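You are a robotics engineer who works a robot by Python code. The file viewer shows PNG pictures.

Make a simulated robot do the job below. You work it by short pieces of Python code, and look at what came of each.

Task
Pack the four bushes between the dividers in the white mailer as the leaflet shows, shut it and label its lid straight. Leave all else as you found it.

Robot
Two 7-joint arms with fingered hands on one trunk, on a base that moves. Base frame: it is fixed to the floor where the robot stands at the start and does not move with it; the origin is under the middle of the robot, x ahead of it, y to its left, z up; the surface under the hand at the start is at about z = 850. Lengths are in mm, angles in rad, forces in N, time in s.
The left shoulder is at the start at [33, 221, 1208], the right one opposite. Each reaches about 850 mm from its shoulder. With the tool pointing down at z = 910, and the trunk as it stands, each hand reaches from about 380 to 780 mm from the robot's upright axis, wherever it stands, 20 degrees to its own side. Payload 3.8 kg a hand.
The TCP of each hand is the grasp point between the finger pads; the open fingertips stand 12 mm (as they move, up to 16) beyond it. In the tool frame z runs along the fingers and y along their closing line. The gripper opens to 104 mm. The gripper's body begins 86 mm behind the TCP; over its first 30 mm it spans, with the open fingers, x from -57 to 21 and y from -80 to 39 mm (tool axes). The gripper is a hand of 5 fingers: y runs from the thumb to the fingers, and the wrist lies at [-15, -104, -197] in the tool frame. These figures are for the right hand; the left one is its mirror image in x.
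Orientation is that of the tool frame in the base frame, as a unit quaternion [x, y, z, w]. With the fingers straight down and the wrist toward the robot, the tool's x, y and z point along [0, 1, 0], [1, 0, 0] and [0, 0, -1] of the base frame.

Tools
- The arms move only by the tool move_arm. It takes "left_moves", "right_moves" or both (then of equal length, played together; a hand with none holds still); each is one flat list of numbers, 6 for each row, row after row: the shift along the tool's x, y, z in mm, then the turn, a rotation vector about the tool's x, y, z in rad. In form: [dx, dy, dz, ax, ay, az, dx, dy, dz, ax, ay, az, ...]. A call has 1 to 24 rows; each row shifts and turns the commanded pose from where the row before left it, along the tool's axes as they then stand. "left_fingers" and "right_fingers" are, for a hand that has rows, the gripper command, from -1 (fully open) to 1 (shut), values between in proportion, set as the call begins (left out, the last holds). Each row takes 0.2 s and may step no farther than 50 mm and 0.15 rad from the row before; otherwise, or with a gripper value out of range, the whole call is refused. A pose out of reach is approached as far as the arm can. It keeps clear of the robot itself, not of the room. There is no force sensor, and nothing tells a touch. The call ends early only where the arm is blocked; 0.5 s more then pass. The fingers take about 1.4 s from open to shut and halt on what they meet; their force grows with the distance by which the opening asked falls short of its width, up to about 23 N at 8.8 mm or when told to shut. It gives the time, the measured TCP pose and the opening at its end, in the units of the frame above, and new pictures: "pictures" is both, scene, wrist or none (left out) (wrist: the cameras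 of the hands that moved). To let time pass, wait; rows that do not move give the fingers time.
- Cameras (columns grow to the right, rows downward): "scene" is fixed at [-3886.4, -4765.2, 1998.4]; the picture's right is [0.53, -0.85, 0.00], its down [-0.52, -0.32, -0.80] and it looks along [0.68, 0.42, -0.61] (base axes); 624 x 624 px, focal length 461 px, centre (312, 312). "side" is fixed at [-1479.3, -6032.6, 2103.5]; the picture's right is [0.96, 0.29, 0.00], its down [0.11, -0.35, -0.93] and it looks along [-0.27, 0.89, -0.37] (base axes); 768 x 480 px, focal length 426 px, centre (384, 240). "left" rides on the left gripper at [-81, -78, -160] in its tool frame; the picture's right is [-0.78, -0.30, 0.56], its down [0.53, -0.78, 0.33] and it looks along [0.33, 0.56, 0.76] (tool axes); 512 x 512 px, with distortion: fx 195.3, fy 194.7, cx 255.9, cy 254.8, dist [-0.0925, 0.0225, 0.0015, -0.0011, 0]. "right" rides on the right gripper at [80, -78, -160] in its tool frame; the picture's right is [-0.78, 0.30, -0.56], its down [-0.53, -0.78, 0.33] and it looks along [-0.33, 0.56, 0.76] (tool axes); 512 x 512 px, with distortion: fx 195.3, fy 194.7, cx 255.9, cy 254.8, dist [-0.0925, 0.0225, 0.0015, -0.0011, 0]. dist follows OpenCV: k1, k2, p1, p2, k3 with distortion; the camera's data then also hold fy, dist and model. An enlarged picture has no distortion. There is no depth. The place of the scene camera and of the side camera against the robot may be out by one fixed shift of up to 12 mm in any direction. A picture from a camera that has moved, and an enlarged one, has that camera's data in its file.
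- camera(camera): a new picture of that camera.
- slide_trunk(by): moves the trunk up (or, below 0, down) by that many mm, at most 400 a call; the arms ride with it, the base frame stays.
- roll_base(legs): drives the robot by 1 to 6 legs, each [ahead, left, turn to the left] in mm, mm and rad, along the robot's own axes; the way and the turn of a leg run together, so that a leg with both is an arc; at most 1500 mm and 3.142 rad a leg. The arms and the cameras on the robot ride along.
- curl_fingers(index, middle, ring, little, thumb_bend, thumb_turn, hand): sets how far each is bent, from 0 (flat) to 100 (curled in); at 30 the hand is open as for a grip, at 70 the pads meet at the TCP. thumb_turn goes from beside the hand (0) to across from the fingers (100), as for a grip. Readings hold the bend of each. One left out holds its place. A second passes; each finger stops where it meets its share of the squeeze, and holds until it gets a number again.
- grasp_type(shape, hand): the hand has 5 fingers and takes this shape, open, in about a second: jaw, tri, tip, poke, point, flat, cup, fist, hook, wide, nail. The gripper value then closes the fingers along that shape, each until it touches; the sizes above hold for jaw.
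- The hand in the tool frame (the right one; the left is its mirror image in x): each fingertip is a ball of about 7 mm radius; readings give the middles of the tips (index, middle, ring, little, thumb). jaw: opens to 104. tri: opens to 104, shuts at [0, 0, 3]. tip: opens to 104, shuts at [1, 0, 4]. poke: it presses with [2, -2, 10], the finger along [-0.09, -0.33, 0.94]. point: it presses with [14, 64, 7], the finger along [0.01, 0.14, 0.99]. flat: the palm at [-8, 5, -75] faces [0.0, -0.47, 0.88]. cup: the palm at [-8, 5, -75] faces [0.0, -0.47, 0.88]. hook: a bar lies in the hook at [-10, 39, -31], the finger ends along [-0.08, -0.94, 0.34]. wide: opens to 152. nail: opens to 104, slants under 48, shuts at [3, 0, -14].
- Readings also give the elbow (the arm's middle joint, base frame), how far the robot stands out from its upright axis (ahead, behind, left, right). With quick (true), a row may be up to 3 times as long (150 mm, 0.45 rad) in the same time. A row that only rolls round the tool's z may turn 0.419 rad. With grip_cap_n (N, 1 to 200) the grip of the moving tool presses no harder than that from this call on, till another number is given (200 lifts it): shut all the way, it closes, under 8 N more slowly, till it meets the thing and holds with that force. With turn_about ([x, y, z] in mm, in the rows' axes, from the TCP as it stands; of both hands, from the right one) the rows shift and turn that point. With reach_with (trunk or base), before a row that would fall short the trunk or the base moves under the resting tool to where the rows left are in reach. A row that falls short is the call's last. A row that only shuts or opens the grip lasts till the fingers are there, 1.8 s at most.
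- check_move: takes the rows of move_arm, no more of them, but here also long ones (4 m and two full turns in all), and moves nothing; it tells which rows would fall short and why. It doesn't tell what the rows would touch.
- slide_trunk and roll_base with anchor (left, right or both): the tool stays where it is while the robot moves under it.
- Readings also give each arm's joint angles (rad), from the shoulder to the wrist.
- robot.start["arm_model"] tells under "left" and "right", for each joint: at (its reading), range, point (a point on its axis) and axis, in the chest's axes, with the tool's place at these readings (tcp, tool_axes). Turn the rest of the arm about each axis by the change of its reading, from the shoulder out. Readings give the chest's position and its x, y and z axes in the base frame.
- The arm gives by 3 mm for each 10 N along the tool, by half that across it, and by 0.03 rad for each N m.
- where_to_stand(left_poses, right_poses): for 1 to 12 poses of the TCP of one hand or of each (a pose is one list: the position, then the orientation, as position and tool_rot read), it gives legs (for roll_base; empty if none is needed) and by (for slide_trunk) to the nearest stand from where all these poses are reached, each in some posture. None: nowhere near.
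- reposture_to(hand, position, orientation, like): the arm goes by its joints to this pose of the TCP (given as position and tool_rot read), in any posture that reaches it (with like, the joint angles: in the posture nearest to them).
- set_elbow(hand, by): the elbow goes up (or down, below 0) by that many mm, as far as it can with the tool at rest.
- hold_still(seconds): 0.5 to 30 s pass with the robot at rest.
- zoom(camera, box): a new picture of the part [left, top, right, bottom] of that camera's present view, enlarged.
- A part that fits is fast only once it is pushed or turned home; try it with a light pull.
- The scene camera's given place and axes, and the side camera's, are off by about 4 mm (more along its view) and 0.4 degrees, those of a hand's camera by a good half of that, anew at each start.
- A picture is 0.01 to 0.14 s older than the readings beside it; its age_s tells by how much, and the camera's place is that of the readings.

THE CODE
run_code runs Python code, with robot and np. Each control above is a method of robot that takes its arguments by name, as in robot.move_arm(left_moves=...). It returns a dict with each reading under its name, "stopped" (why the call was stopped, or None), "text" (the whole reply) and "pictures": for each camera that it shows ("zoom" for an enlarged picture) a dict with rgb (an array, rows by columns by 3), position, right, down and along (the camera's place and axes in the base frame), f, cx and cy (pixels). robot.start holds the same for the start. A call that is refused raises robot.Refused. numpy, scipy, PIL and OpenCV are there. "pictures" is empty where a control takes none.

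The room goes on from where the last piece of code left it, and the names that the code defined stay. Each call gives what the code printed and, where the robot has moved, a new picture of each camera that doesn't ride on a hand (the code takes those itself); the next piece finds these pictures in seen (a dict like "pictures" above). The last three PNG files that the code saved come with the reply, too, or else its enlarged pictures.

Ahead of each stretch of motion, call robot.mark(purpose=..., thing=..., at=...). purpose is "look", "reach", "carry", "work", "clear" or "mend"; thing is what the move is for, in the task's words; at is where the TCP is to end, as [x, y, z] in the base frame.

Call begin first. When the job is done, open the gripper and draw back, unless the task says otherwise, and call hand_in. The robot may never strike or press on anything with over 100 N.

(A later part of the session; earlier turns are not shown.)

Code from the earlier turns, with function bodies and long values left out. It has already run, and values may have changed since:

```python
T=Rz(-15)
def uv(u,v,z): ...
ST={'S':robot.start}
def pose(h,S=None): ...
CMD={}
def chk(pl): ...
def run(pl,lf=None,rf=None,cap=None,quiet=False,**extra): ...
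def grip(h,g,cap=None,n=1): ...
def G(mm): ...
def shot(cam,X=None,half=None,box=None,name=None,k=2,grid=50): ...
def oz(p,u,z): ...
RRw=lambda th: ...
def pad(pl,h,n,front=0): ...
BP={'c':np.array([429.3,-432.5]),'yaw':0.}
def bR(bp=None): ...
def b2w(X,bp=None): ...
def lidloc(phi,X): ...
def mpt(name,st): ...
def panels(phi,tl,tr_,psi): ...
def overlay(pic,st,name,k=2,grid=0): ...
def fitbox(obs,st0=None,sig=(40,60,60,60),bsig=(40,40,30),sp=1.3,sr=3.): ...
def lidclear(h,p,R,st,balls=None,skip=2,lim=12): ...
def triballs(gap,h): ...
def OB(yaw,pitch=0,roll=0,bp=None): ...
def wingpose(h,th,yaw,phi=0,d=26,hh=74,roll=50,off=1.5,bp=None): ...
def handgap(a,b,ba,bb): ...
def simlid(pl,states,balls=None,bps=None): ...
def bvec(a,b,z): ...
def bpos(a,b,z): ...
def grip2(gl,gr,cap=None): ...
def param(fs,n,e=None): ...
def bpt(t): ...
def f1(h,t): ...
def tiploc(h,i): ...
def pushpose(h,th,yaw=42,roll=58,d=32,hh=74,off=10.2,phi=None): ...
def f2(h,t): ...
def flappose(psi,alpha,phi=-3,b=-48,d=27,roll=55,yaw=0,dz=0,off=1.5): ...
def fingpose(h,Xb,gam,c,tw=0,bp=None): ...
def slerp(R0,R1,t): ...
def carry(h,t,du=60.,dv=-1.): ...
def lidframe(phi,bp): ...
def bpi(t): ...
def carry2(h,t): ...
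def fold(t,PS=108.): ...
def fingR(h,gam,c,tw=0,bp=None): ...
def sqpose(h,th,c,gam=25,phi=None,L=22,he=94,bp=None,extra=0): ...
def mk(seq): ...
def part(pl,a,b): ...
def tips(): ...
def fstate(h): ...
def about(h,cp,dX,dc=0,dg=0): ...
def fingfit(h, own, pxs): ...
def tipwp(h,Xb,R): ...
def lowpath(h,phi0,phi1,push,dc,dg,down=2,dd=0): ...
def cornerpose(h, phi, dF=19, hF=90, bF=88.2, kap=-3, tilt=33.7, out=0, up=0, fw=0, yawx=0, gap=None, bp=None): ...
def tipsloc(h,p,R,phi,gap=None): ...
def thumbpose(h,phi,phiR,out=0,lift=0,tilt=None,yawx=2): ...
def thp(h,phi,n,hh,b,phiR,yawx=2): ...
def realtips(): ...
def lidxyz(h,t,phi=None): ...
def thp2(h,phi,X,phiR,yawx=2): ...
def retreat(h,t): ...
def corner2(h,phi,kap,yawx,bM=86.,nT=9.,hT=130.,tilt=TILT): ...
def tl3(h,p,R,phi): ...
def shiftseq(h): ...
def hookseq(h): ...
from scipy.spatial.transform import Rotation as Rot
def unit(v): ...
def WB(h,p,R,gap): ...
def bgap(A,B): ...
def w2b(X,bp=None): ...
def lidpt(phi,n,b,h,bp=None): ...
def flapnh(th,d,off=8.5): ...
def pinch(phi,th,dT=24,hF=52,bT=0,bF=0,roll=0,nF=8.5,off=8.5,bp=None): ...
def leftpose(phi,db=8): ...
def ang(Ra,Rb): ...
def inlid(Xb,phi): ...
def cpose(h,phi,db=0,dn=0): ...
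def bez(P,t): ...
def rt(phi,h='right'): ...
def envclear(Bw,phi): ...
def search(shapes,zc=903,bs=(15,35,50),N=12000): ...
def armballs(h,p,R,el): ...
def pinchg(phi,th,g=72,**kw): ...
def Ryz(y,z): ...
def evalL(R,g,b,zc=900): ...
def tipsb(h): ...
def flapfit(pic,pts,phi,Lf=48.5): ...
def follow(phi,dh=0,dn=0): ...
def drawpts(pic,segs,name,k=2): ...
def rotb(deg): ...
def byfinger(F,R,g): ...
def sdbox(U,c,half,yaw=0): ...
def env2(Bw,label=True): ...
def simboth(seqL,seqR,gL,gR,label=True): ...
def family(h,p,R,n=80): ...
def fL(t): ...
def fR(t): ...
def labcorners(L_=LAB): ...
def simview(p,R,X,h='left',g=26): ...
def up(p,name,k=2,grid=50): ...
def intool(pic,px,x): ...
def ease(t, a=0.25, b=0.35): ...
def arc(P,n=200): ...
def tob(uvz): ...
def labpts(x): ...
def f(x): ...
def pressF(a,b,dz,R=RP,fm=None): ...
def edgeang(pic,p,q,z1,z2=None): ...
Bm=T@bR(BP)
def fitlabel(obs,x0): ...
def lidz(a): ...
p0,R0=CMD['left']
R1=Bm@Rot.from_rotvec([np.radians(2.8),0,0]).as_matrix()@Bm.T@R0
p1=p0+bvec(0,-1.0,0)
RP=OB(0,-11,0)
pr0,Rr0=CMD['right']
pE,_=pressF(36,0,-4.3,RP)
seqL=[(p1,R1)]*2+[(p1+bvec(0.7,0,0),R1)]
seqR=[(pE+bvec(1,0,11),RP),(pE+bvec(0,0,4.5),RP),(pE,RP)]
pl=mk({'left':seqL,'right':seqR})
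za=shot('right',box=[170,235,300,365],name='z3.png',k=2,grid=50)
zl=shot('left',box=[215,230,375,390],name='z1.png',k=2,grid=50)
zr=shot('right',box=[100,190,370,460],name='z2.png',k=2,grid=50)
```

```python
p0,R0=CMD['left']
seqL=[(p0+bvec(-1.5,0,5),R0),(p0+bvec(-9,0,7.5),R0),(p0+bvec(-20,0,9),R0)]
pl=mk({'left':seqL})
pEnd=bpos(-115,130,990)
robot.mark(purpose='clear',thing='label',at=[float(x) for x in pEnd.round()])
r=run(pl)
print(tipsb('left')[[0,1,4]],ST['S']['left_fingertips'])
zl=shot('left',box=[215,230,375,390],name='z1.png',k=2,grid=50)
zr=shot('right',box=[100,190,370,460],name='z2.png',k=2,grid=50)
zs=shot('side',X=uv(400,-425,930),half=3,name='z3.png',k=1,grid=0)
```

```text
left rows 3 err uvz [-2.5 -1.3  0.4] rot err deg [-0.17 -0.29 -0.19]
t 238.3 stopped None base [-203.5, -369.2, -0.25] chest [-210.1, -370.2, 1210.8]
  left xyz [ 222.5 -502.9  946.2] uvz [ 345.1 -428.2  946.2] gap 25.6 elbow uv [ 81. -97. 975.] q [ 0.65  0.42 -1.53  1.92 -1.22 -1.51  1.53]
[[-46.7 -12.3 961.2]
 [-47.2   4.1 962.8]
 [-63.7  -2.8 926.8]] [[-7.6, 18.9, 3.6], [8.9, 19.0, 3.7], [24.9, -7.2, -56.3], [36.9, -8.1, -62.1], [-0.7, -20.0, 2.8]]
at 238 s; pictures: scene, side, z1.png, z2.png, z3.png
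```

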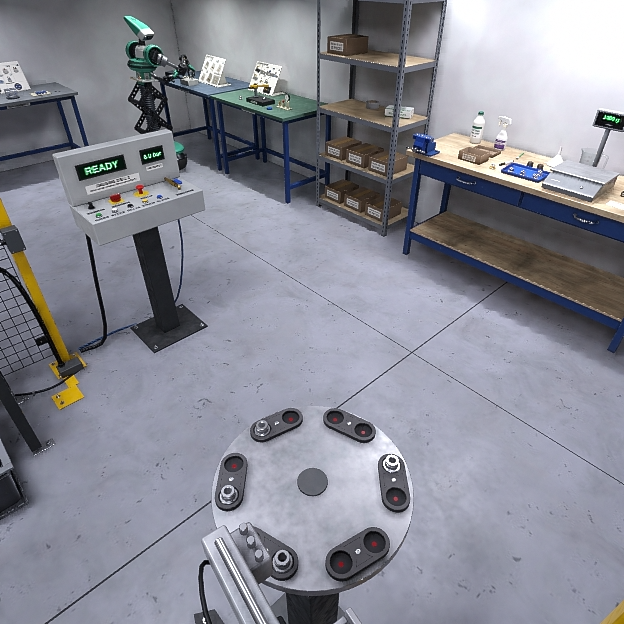

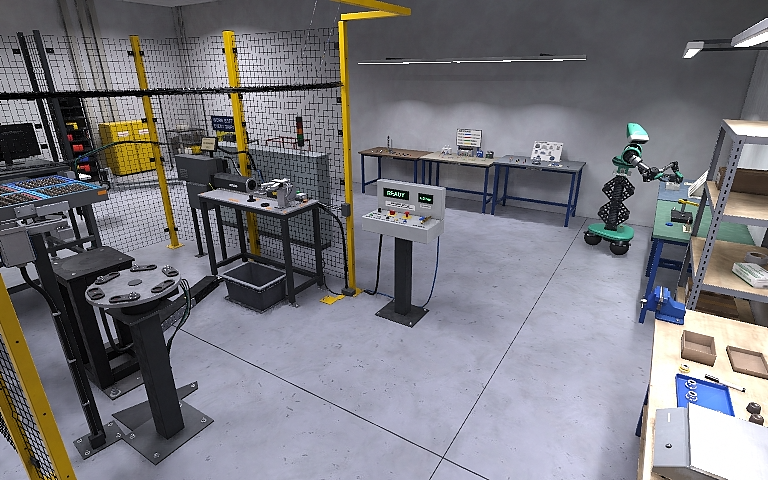

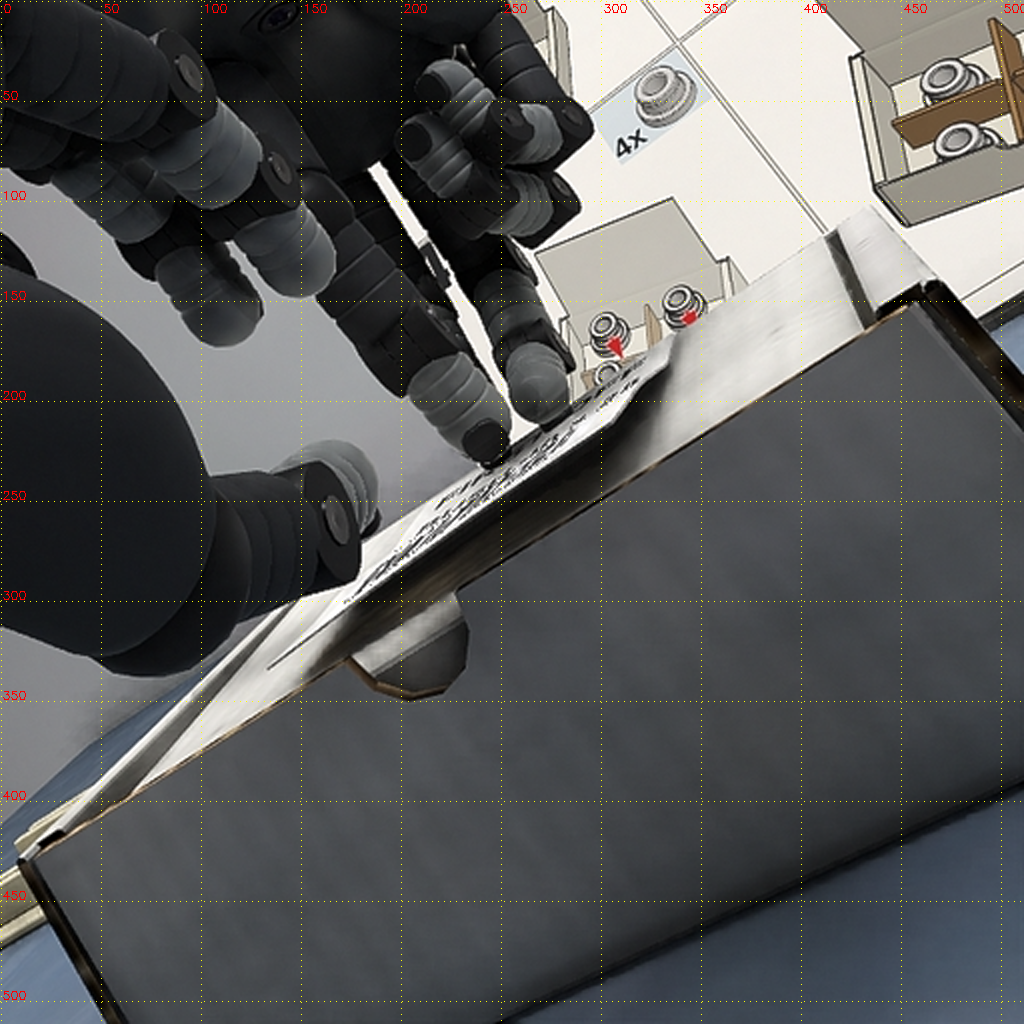

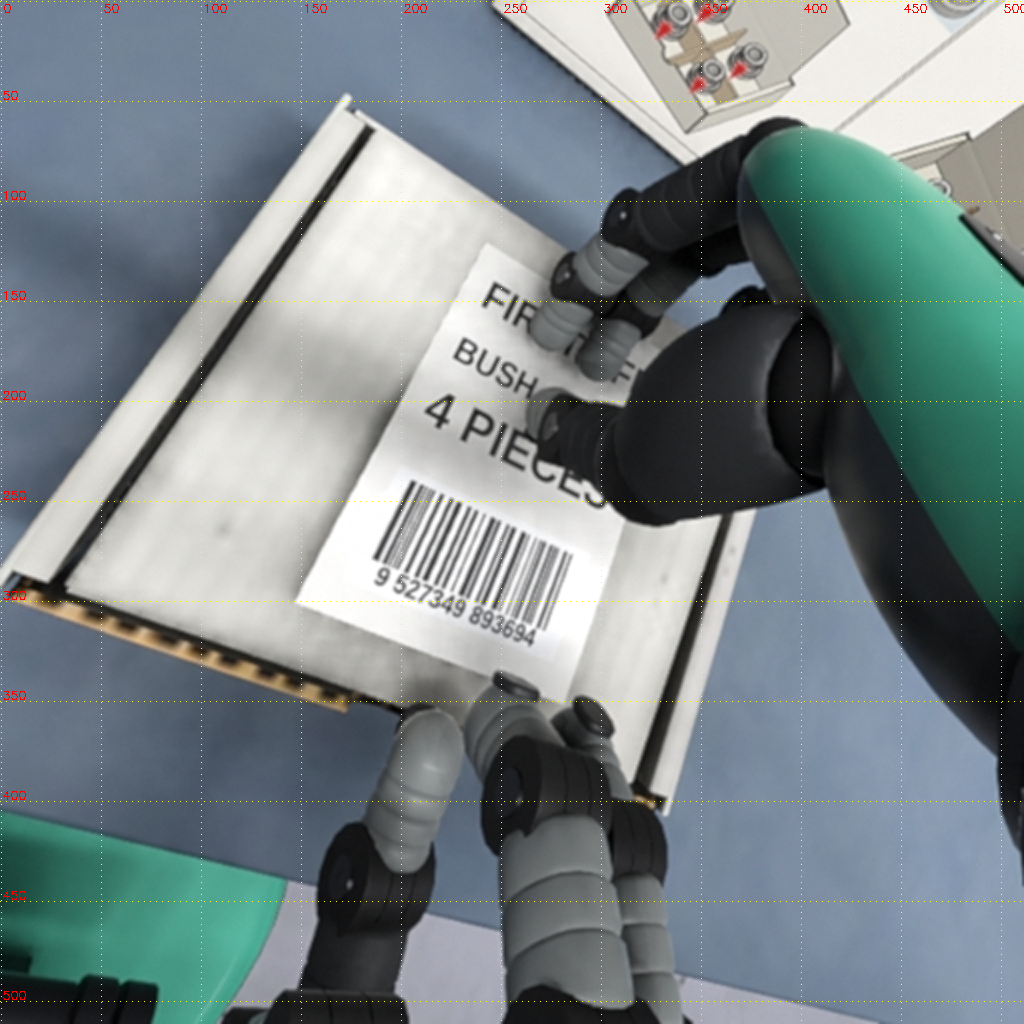

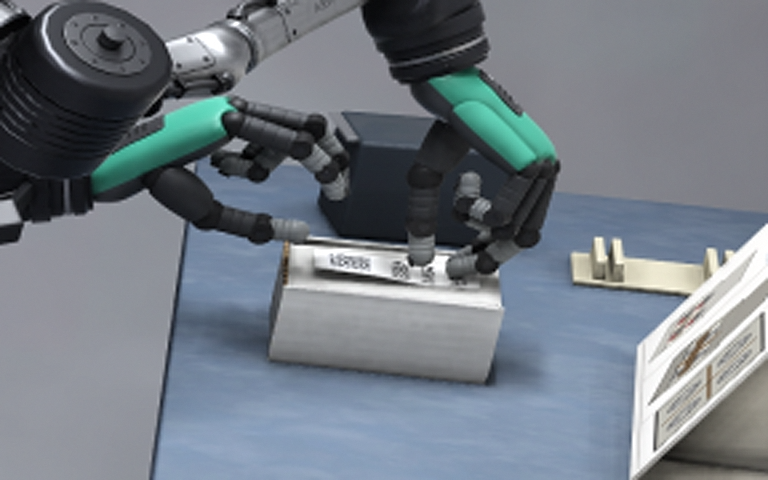

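```python
def pat(a,b,dz,pitch):
    # TCP over (a,b); dz = height of the tips above touching
    R=OB(0,pitch,0); return bpos(a,b,lidz(a)+7.5+dz)-R@np.array([0,0,3.4]),R
p0,R0=CMD['left']; pr0,Rr0=CMD['right']
pEnd=bpos(-120,135,995); REnd=OB(-8,60)
cv,Ln=arc([p0,p0+bvec(-60,5,8),pEnd+bvec(0,-70,-18),pEnd]); print(Ln)
ts=(0.14,0.36,0.58,0.78,0.92,1,1)
seqL=[(cv(t),slerp(R0,REnd,t)) for t in ts]
seqR=[(pr0+bvec(-1,0,11),OB(0,-8,0)),pat(13,0,11,-3),pat(-8,0,12,1),pat(-15,0,5,2.2),pat(-15,0,-5,2.2),pat(-15,0,-5.3,4.7),pat(-15,0,-5.3,7.2)]
simboth(seqL,seqR,lambda i:min(60,25+15*i),lambda i:20,label=False)
pl=mk({'left':seqL,'right':seqR}); chk(pl)
```

```text
176.3840760885221
1 [ 324. -421.  950.] 25 1.8 {'box': (24, 15)} | R 11 3.0 {'box': (6, 30)} hands 44 e 0.0 0.0 [ 0.6  0.5 -1.6  2.  -1.2 -1.5  1.5]
2 [ 298. -395.  962.] 38 2.8 {} | R 12 5.0 {'box': (8, 30)} hands 47 e 0.0 0.0 [ 0.6  0.6 -1.6  2.2 -1.2 -1.5  1.5]
3 [ 288. -360.  974.] 39 2.8 {} | R 21 4.0 {'box': (9, 30)} hands 24 e 0.0 0.0 [ 0.6  0.8 -1.6  2.3 -1.2 -1.5  1.6]
4 [ 284. -327.  985.] 35 2.6 {} | R 10 1.2 {'box': (2, 15)} hands 7 e 0.0 0.0 [ 0.6  1.  -1.6  2.4 -1.2 -1.4  1.7]
5 [ 284. -303.  991.] 25 1.8 {} | R 10 0.0 {'box': (-8, 15)} hands 10 e 0.0 0.0 [ 0.6  1.1 -1.6  2.5 -1.2 -1.3  1.8]
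6 [ 284. -289.  995.] 14 1.0 {} | R 0 2.5 {'box': (-9, 15)} hands 16 e 1.7 0.0 [ 0.5  1.2 -1.4  2.5 -1.2 -1.3  1.8]
7 [ 284. -289.  995.] 0 0.0 {} | R 0 2.5 {'box': (-10, 15)} hands 14 e 1.7 0.0 [ 0.4  1.2 -1.3  2.5 -1.2 -1.2  1.8]
every row is in reach
left fingertips at the last pose, as now bent (base frame): [[206.0, -365.0, 1008.0], [213.0, -349.0, 1008.0], [159.0, -309.0, 1016.0], [159.0, -296.0, 1018.0], [191.0, -350.0, 975.0]]
right fingertips at the last pose, as now bent (base frame): [[279.0, -505.0, 909.0], [274.0, -522.0, 908.0], [245.0, -531.0, 964.0], [241.0, -541.0, 971.0], [254.0, -508.0, 906.0]]
at 238 s; pictures: scene, side
```

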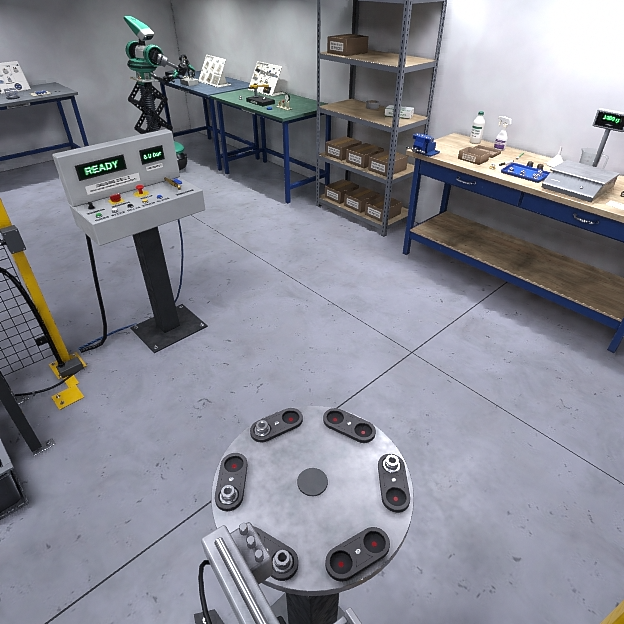

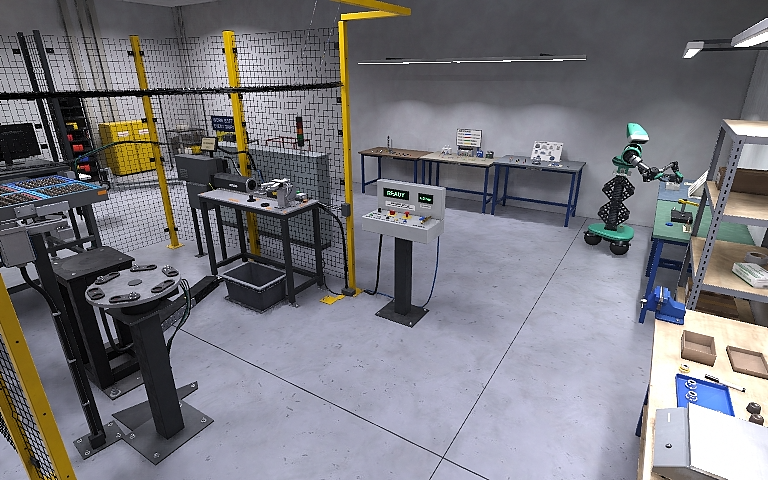

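```python
print(pose('left'), pose('right'))
print(BP)
for p,R in seqL: print(np.round(w2b(p),1))
for p,R in seqR: print(np.round(w2b(p),1))
```

```text
(array([ 222.5, -502.9,  946.2]), array([[ 0.22347509,  0.37958328,  0.89776134],
       [ 0.9701315 , -0.17578512, -0.16716596],
       [ 0.09435968,  0.90830398, -0.40752929]])) (array([ 305.4, -524.5,  916.7]), array([[ 0.26358011,  0.94833823, -0.17657893],
       [ 0.96463456, -0.25867319,  0.05067878],
       [ 0.00238439, -0.18369206, -0.98298095]]))
{'c': array([ 403.16344283, -424.79565129]), 'yaw': -0.29049831991594244}
[-79.    3.5 950.4]
[-104.8   29.2  961.9]
[-115.8   64.1  974.3]
[-119.2   97.6  984.7]
[-119.9  121.4  991.4]
[-120.  135.  995.]
[-120.  135.  995.]
[ 25.    0.  926.1]
[ 13.2   0.  927.1]
[ -8.1   0.  927.1]
[-15.1   0.  919.8]
[-15.1   0.  909.8]
[-15.3   0.  909.5]
[-15.4   0.  909.5]
at 238 s; pictures: none, as the robot has not moved
```

```python
pL0,RL0=CMD['left']; print(w2b(pL0), tob(RL0) if False else '')
for p,R in seqL: print(np.round(w2b(p),1), np.round(ang(RL0,R),1))
print(ST['S']['left_joint angles'], ST['S']['right_joint angles'])
simboth(seqL,seqR,lambda i:min(25+12*i,60),lambda i:min(8+6*i,20),label=False)
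```

```text
[-55.620831    -2.39164051 945.81166312] 
[-79.    3.5 950.4] 1.8
[-104.8   29.2  961.9] 4.6
[-115.8   64.1  974.3] 7.5
[-119.2   97.6  984.7] 10.0
[-119.9  121.4  991.4] 11.9
[-120.  135.  995.] 12.9
[-120.  135.  995.] 12.9
[0.646, 0.422, -1.532, 1.915, -1.216, -1.511, 1.534] [1.073, 0.353, -1.07, 1.599, 0.625, -1.583, 1.0]
1 [ 324. -421.  950.] 25 1.8 {'box': (24, 15)} | R 11 3.0 {'box': (6, 30)} hands 47 e 0.0 0.0 [ 0.6  0.5 -1.6  2.  -1.2 -1.5  1.5]
2 [ 298. -395.  962.] 38 2.8 {} | R 12 5.0 {'box': (8, 30)} hands 48 e 0.0 0.0 [ 0.6  0.6 -1.6  2.2 -1.2 -1.5  1.5]
3 [ 288. -360.  974.] 39 2.8 {} | R 21 4.0 {'box': (9, 30)} hands 26 e 0.0 0.0 [ 0.6  0.8 -1.6  2.3 -1.2 -1.5  1.6]
4 [ 284. -327.  985.] 35 2.6 {} | R 10 1.2 {'box': (2, 15)} hands 7 e 0.0 0.0 [ 0.6  1.  -1.6  2.4 -1.2 -1.4  1.7]
5 [ 284. -303.  991.] 25 1.8 {} | R 10 0.0 {'box': (-8, 15)} hands 10 e 0.0 0.0 [ 0.6  1.1 -1.6  2.5 -1.2 -1.3  1.8]
6 [ 284. -289.  995.] 14 1.0 {} | R 0 2.5 {'box': (-9, 15)} hands 16 e 1.7 0.0 [ 0.5  1.2 -1.4  2.5 -1.2 -1.3  1.8]
7 [ 284. -289.  995.] 0 0.0 {} | R 0 2.5 {'box': (-10, 15)} hands 14 e 1.7 0.0 [ 0.4  1.2 -1.3  2.5 -1.2 -1.2  1.8]
at 238 s; pictures: none, as the robot has not moved
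```

```python
print(T.T@np.array(ST['S']['chest position']) if 'chest position' in ST['S'] else [k for k in ST['S']])
RLend=seqL[-1][1]
def mkL(ctrl,Rend,n=7,nm=7,a=0.15,b=0.35):
    cv,L=arc([pL0]+[bpos(*c) for c in ctrl])
    out=[]
    for i in range(1,n+1):
        f=ease(min(i/nm,1),a,b); out.append((cv(f),slerp(RL0,Rend,f)))
    return out,L
for ctrl,Rend in [([(-115,0,955),(-120,90,965),(-95,225,975)],RLend),([(-115,0,955),(-115,90,965),(-70,230,985)],RLend),([(-110,0,955),(-110,90,965),(-60,230,1000)],RL0)]:
    s,L=mkL(ctrl,Rend); print(ctrl,L)
    simboth(s,seqR,lambda i:min(25+12*i,60),lambda i:min(8+6*i,20),label=False)
```

```text
[-107.12620561 -411.96362227 1210.8       ]
[(-115, 0, 955), (-120, 90, 965), (-95, 225, 975)] 256.41411897558737
1 [ 326. -421.  950.] 23 1.2 {'box': (23, 15)} | R 11 3.0 {'box': (6, 30)} hands 46 e 0.0 0.0 [ 0.6  0.5 -1.6  2.  -1.2 -1.5  1.5]
2 [ 300. -381.  958.] 48 2.5 {} | R 12 5.0 {'box': (8, 30)} hands 54 e 0.0 0.0 [ 0.6  0.6 -1.6  2.2 -1.2 -1.5  1.5]
3 [ 294. -333.  963.] 49 2.5 {} | R 21 4.0 {'box': (9, 30)} hands 36 e 0.0 0.0 [ 0.6  0.9 -1.6  2.3 -1.2 -1.5  1.7]
4 [ 297. -285.  968.] 49 2.5 {} | R 10 1.2 {'box': (2, 15)} hands 36 e 0.0 0.0 [ 0.6  1.1 -1.6  2.4 -1.2 -1.4  1.8]
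5 [ 303. -238.  972.] 47 2.4 {} | R 10 0.0 {'box': (-8, 15)} hands 69 e 0.0 0.0 [ 0.7  1.3 -1.6  2.4 -1.2 -1.3  2. ]
6 [ 307. -209.  974.] 30 1.5 {} | R 0 2.5 {'box': (-9, 15)} hands 97 e 0.0 0.0 [ 0.7  1.4 -1.5  2.4 -1.2 -1.2  2.1]
7 [ 309. -199.  975.] 10 0.5 {} | R 0 2.5 {'box': (-10, 15)} hands 106 e 0.0 0.0 [ 0.7  1.5 -1.5  2.4 -1.2 -1.2  2.2]
[(-115, 0, 955), (-115, 90, 965), (-70, 230, 985)] 263.3173980741887
1 [ 325. -420.  950.] 24 1.2 {'box': (23, 15)} | R 11 3.0 {'box': (6, 30)} hands 46 e 0.0 0.0 [ 0.6  0.5 -1.6  2.  -1.2 -1.5  1.5]
2 [ 303. -378.  959.] 49 2.5 {} | R 12 5.0 {'box': (8, 30)} hands 53 e 0.0 0.0 [ 0.6  0.7 -1.6  2.2 -1.2 -1.5  1.6]
3 [ 303. -328.  966.] 50 2.5 {} | R 21 4.0 {'box': (9, 30)} hands 33 e 0.0 0.0 [ 0.6  0.9 -1.6  2.3 -1.2 -1.4  1.7]
4 [ 311. -279.  973.] 50 2.5 {} | R 10 1.2 {'box': (2, 15)} hands 36 e 0.0 0.0 [ 0.7  1.1 -1.5  2.4 -1.2 -1.3  1.8]
5 [ 322. -233.  980.] 48 2.4 {} | R 10 0.0 {'box': (-8, 15)} hands 73 e 0.0 0.0 [ 0.7  1.3 -1.5  2.4 -1.2 -1.2  2. ]
6 [ 331. -204.  984.] 31 1.5 {} | R 0 2.5 {'box': (-9, 15)} hands 103 e 0.0 0.0 [ 0.7  1.4 -1.5  2.4 -1.2 -1.1  2.1]
7 [ 334. -194.  985.] 10 0.5 {} | R 0 2.5 {'box': (-10, 15)} hands 113 e 0.0 0.0 [ 0.7  1.4 -1.5  2.4 -1.2 -1.1  2.2]
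[(-110, 0, 955), (-110, 90, 965), (-60, 230, 1000)] 263.90681946135356
1 [ 326. -419.  950.] 24 0.0 {'box': (23, 15)} | R 11 3.0 {'box': (6, 30)} hands 46 e 0.0 0.0 [ 0.6  0.5 -1.6  2.  -1.2 -1.5  1.5]
2 [ 307. -375.  961.] 49 0.0 {} | R 12 5.0 {'box': (8, 30)} hands 51 e 0.0 0.0 [ 0.6  0.6 -1.6  2.1 -1.3 -1.6  1.5]
3 [ 309. -326.  970.] 50 0.0 {} | R 21 4.0 {'box': (9, 30)} hands 28 e 0.0 0.0 [ 0.6  0.8 -1.6  2.3 -1.2 -1.5  1.6]
4 [ 319. -278.  981.] 50 0.0 {} | R 10 1.2 {'box': (2, 15)} hands 30 e 0.0 0.0 [ 0.6  1.  -1.5  2.3 -1.2 -1.5  1.7]
5 [ 331. -232.  991.] 48 0.0 {} | R 10 0.0 {'box': (-8, 15)} hands 65 e 0.0 0.0 [ 0.7  1.2 -1.5  2.4 -1.2 -1.4  1.8]
6 [ 341. -204.  998.] 31 0.0 {} | R 0 2.5 {'box': (-9, 15)} hands 91 e 0.0 0.0 [ 0.7  1.3 -1.5  2.4 -1.1 -1.3  1.9]
7 [ 344. -194. 1000.] 10 0.0 {} | R 0 2.5 {'box': (-10, 15)} hands 100 e 0.0 0.0 [ 0.7  1.3 -1.5  2.4 -1.1 -1.3  1.9]
at 238 s; pictures: none, as the robot has not moved
```

```python
seqL,L=mkL([(-115,0,955),(-120,90,965),(-95,225,975)],RLend)
pl=mk({'left':seqL,'right':seqR})
chk(pl)
robot.mark(purpose='work',thing='label on the lid',at=[float(x) for x in seqR[-1][0]])
r=run(pl,lf=G(60),rf=G(20))
print(tipsb('right'))
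pr=shot('right',box=[100,190,370,460],name='z1.png',k=1,grid=0)
plf=shot('left',name='z2.png',k=2,grid=0)
ps=shot('side',X=uv(400,-425,930),half=3,name='z3.png',k=1,grid=0)
```

```text
every row is in reach
left fingertips at the last pose, as now bent (base frame): [[254.0, -285.0, 988.0], [261.0, -269.0, 988.0], [207.0, -229.0, 996.0], [207.0, -216.0, 998.0], [238.0, -270.0, 955.0]]
right fingertips at the last pose, as now bent (base frame): [[279.0, -505.0, 909.0], [274.0, -522.0, 908.0], [245.0, -531.0, 964.0], [241.0, -541.0, 971.0], [254.0, -508.0, 906.0]]
left rows 7 err uvz [-2.8 -1.4  0.9] rot err deg [-0.18  0.01  0.09]
right rows 7 err uvz [-3.2  1.9  7.6] rot err deg [0.2  0.11 0.24]
t 240.9 stopped None base [-203.5, -369.1, -0.25] chest [-211.6, -371.0, 1211.1]
  left xyz [ 244.1 -273.2  975.9] uvz [ 306.5 -200.7  975.9] gap 57.8 elbow uv [ -37.   96. 1157.] q [ 0.66  1.45 -1.53  2.41 -1.24 -1.16  2.17]
  right xyz [ 262.  -507.9  917.1] uvz [ 384.5 -422.8  917.1] gap 20.6 elbow uv [ 152. -746. 1044.] q [ 0.96  0.5  -1.2   1.98  0.28 -1.55  1.24]
[[ -1.6  11.1 914.5]
 [ -0.8  -5.5 915.9]
 [-32.1 -23.5 969.9]
 [-33.9 -34.9 977.7]
 [-36.    0.9 911.2]]
at 241 s; pictures: scene, side, z1.png, z2.png, z3.png
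```

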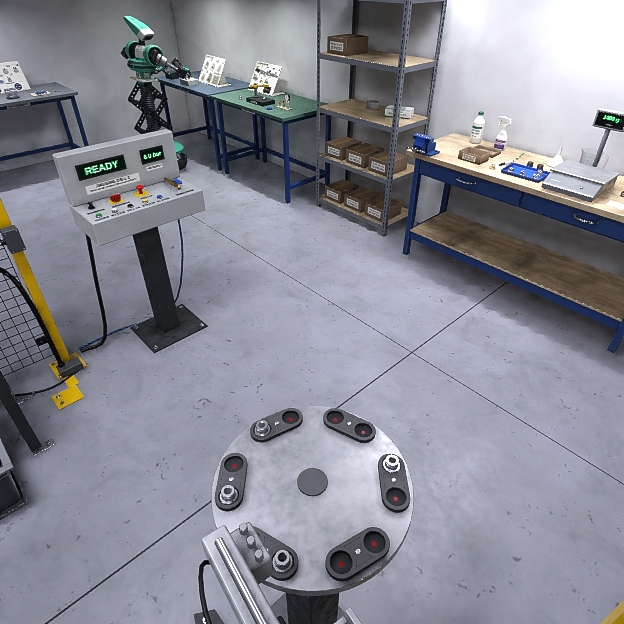

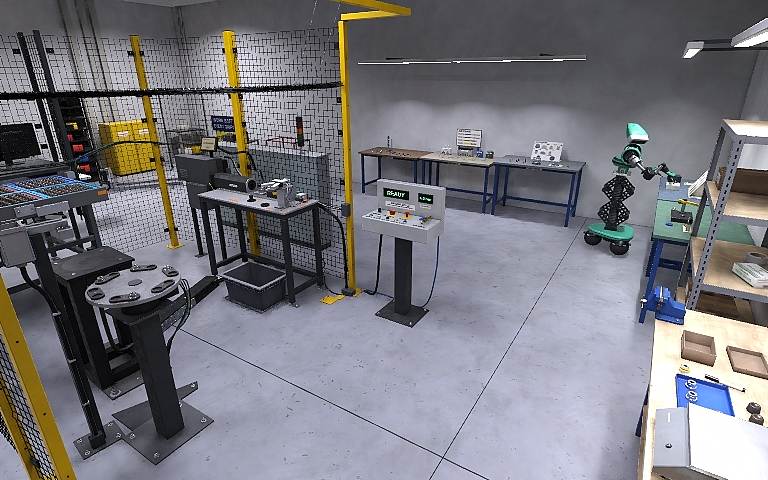

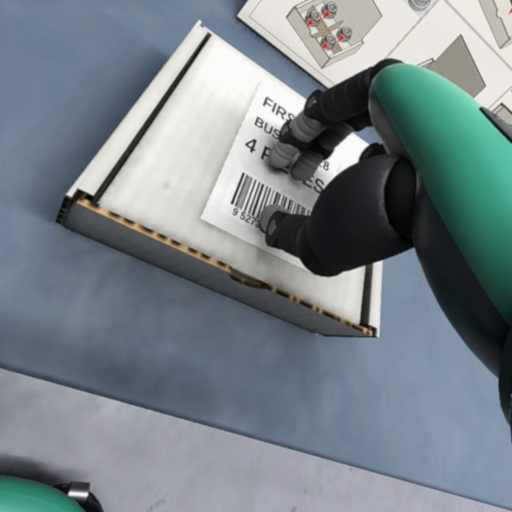

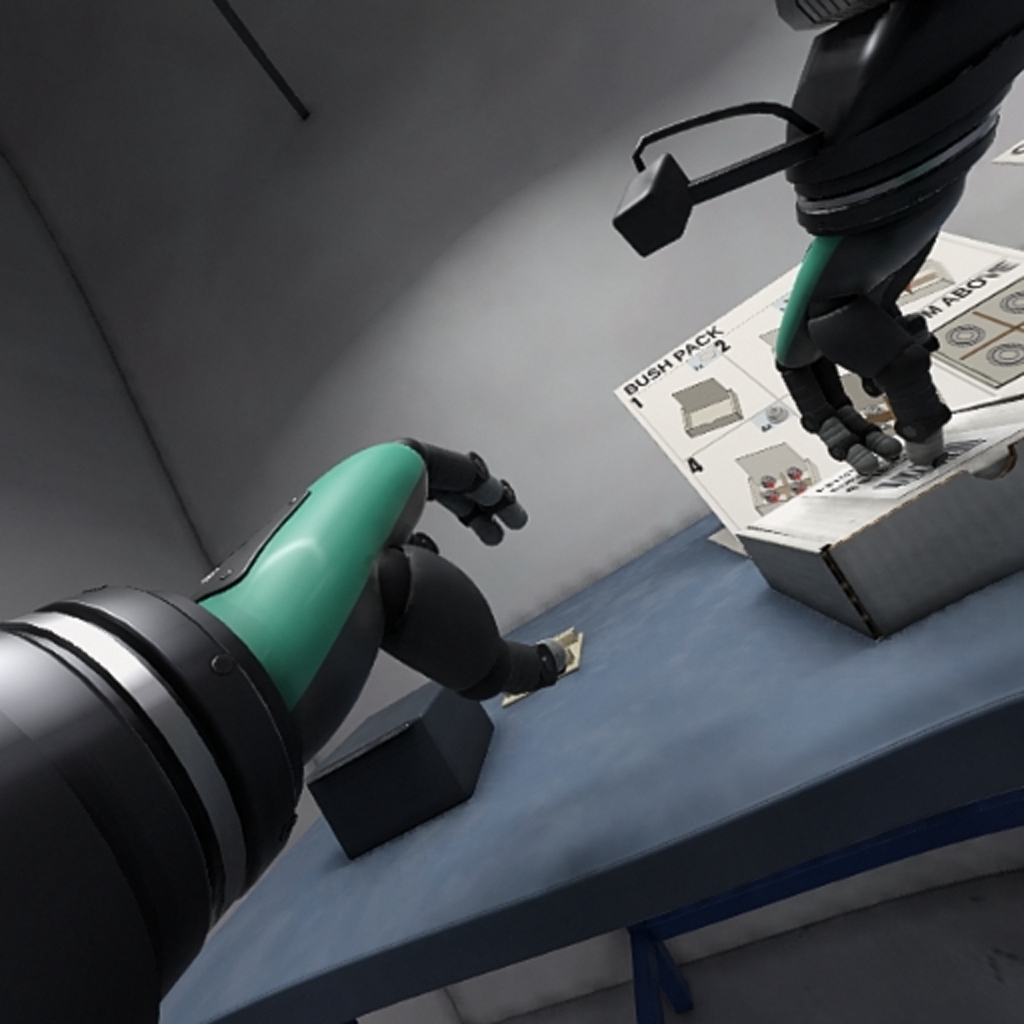

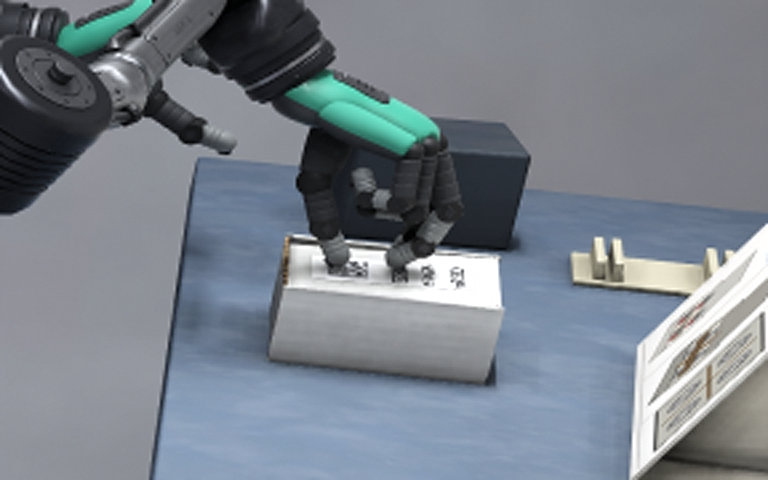

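```python
plf=shot('left',box=[360,170,512,322],name='z2.png',k=2,grid=0)
pr=shot('right',box=[130,200,330,400],name='z1.png',k=2,grid=0)
plf2=shot('left',box=[400,200,480,280],name='z3.png',k=2,grid=0)
```

```text
at 241 s; pictures: z2.png, z1.png, z3.png
```

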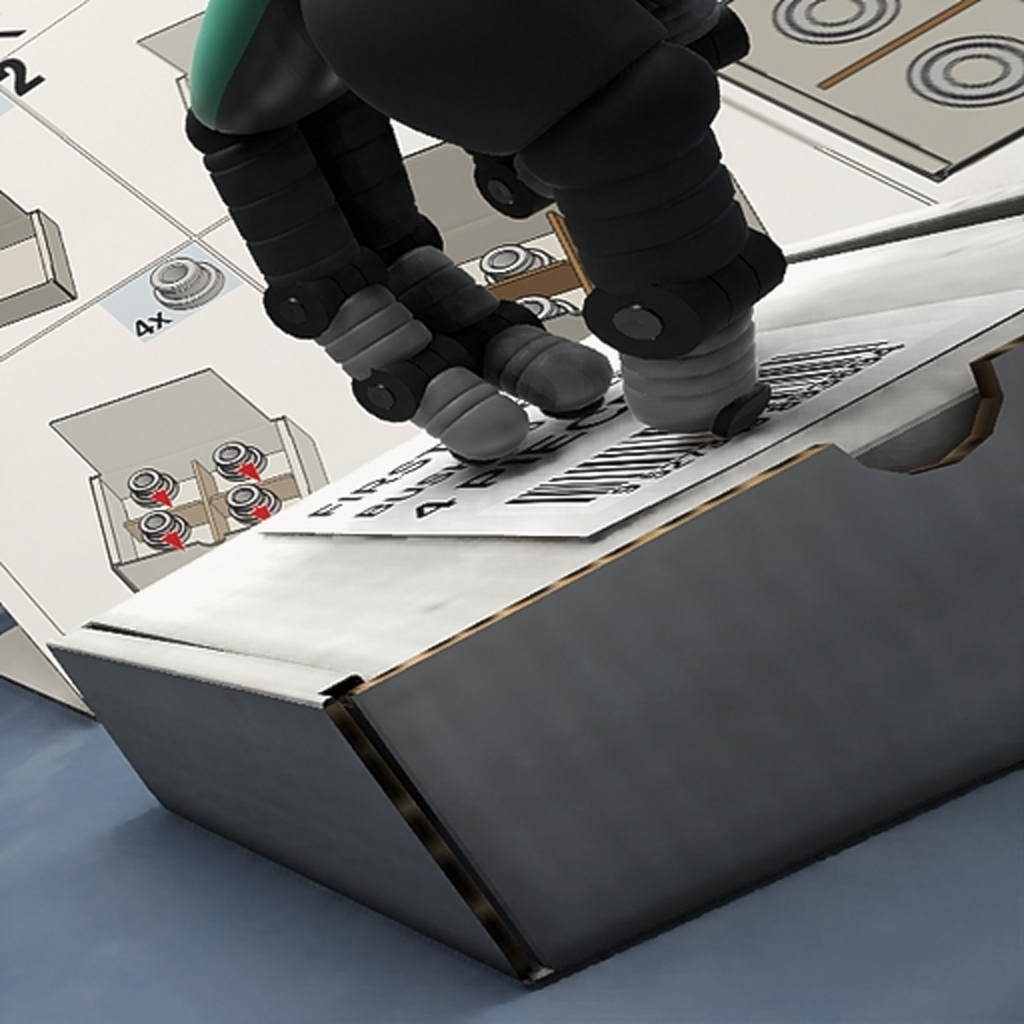

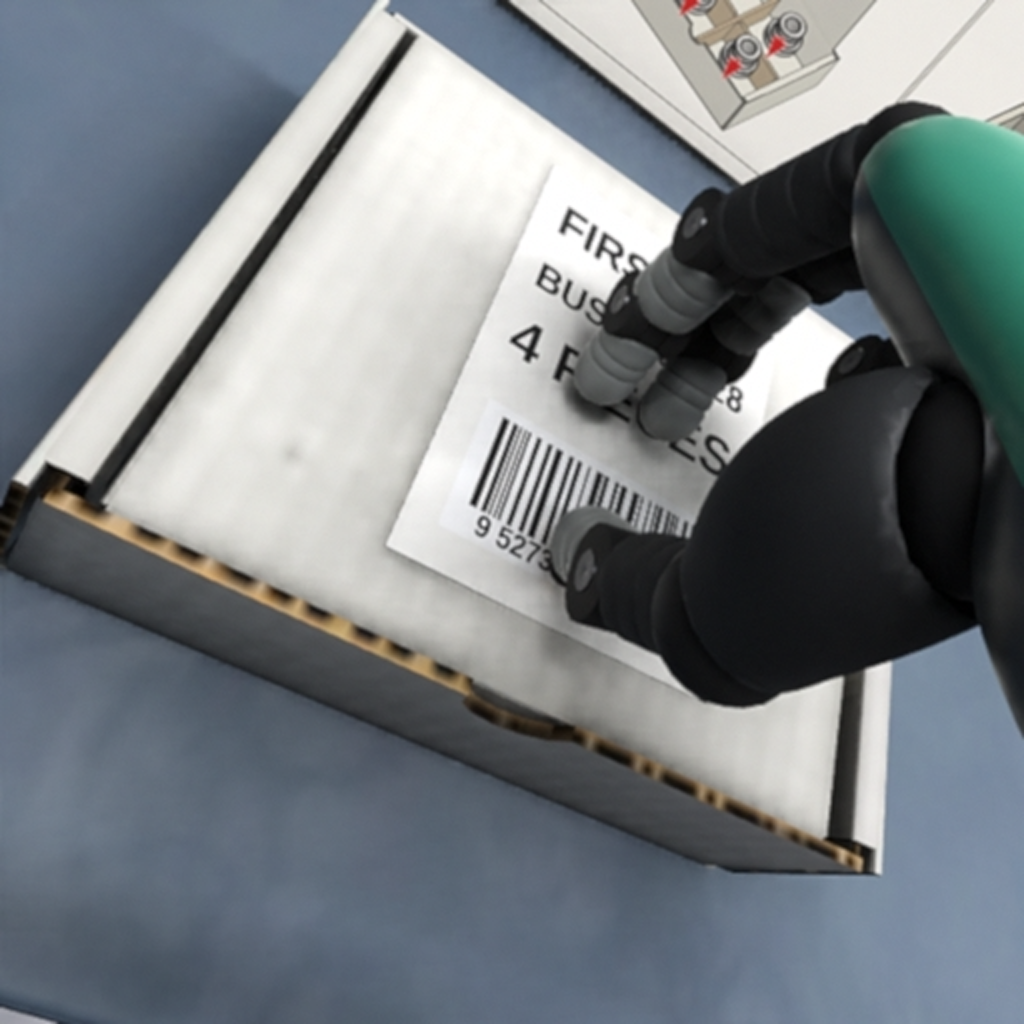

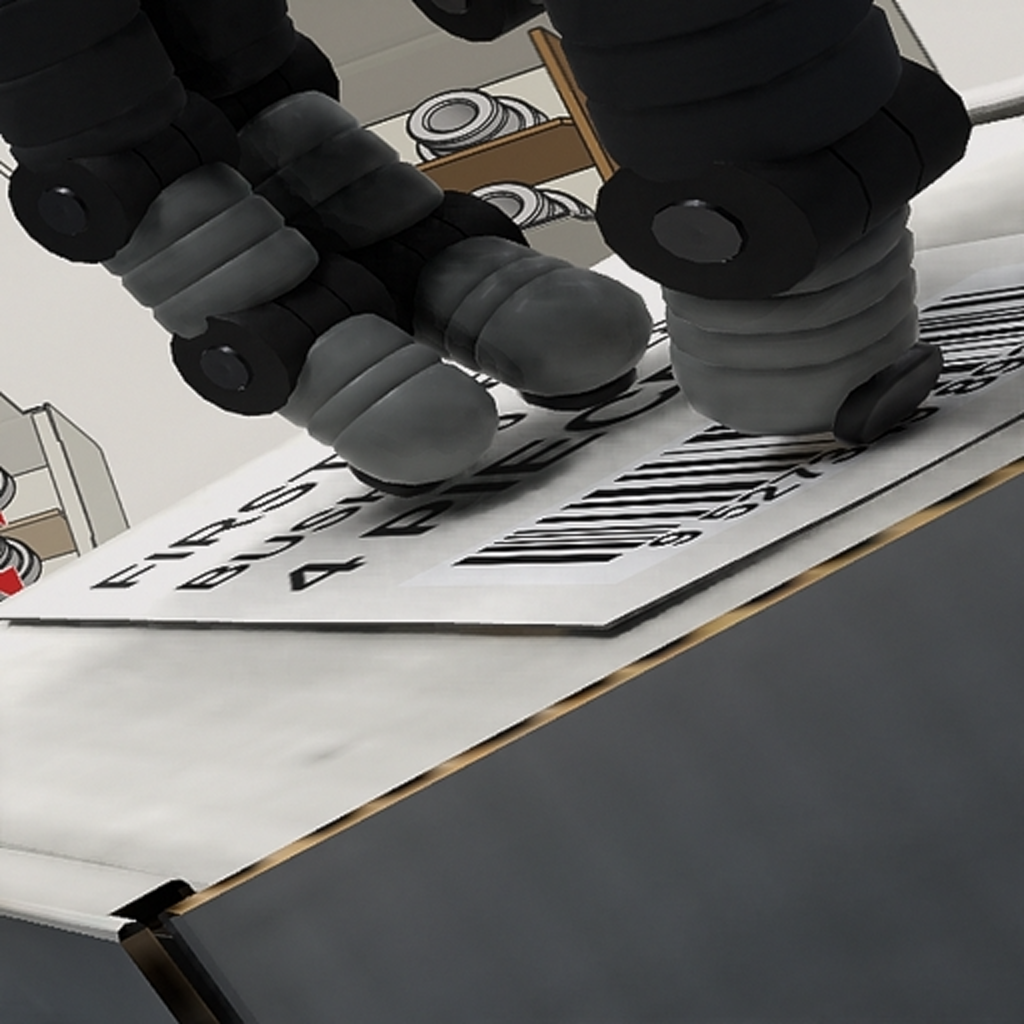

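```python
for g in (20,52):
    p,R=pat(1.5,22,0,3.5); B=WB('right',p,R,g)
    B2=np.array([np.r_[w2b(x[:3]),x[3]] for x in B]); i=np.argsort(B2[:,2]-B2[:,3])[:6]
    print(g); print(np.c_[i,B2[i].round(1)])
print({k:v for k,v in ST['S'].items() if k.startswith('right')})
```

```text
20
[[ 15.  -15.5  22.  911.7   7.5]
 [ 30.   18.5  13.  912.6   7.2]
 [  0.   18.5  30.5 913.    7.2]
 [ 31.   21.3  12.9 915.3   7.5]
 [ 16.  -18.6  22.  916.4   8.1]
 [  1.   19.9  30.5 916.5   7.5]]
52
[[ 15.  -31.5  22.  910.7   7.5]
 [ 30.   34.5  13.  913.6   7.2]
 [  0.   34.5  30.5 914.    7.2]
 [ 16.  -34.6  22.  915.4   8.1]
 [ 31.   37.3  12.9 916.2   7.5]
 [  1.   36.   30.5 917.5   7.5]]
{'right_position': [262.0, -507.9, 917.1], 'right_tool_rot': [0.792, 0.607, 0.039, 0.048], 'right_finger_gap': 20.6, 'right_shape': 'tri', 'right_bend': [62.0, 62.0, 95.0, 96.0, 62.0, 100.0], 'right_fingertips': [[9.1, 16.6, 4.7], [-7.5, 17.5, 3.4], [-25.2, -6.9, -54.2], [-36.5, -7.8, -62.2], [-1.0, -18.0, 3.7]], 'right_joint angles': [0.96, 0.501, -1.199, 1.976, 0.278, -1.55, 1.239], 'right_elbow': [-46.2, -759.9, 1043.9], "right joints allow a turn about the tool's z of": [0.698, -4.014]}
at 241 s; pictures: none, as the robot has not moved
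```

```python
seq=[pat(-14,1,4,6),pat(-7,11,12,4.5),pat(1.5,21,8,3),pat(1.5,22,-2,2.5),pat(1.5,22,-3.5,3.5),pat(1.5,22,-3.5,4.5),
     pat(1.5,20,7,4),pat(1.5,0,12,3.5),pat(1.5,-21,8,3),pat(1.5,-23,-2,2.5),pat(1.5,-23,-3.5,3.5),pat(1.5,-23,-3.5,4.5)]
pl=mk({'right':seq})
chk(pl)
robot.mark(purpose='work',thing='label on the lid',at=[float(x) for x in seq[-1][0]])
r=run(pl,rf=G(52))
print(tipsb('right'))
pr=shot('right',box=[100,190,370,460],name='z1.png',k=2,grid=0)
plf2=shot('left',box=[390,180,510,300],name='z3.png',k=2,grid=0)
```

```text
every row is in reach
right fingertips at the last pose, as now bent (base frame): [[294.0, -533.0, 910.0], [290.0, -550.0, 910.0], [258.0, -558.0, 967.0], [253.0, -569.0, 974.0], [258.0, -534.0, 908.0]]
right rows 12 err uvz [1.3 1.6 5.3] rot err deg [0.26 0.12 0.1 ]
t 243.8 stopped None base [-203.5, -369.1, -0.25] chest [-209.5, -369.9, 1210.7]
  right xyz [ 276.3 -536.   917.3] uvz [ 405.6 -446.2  917.3] gap 51.8 elbow uv [ 148. -757. 1051.] q [ 0.97  0.54 -1.14  1.93  0.37 -1.5   1.17]
[[ 35.7 -11.3 916.3]
 [ 36.  -29.6 916.1]
 [ -8.4 -46.9 970.7]
 [ -9.9 -58.2 978.6]
 [-31.3 -21.2 912.4]]
at 244 s; pictures: scene, side, z1.png, z3.png
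```

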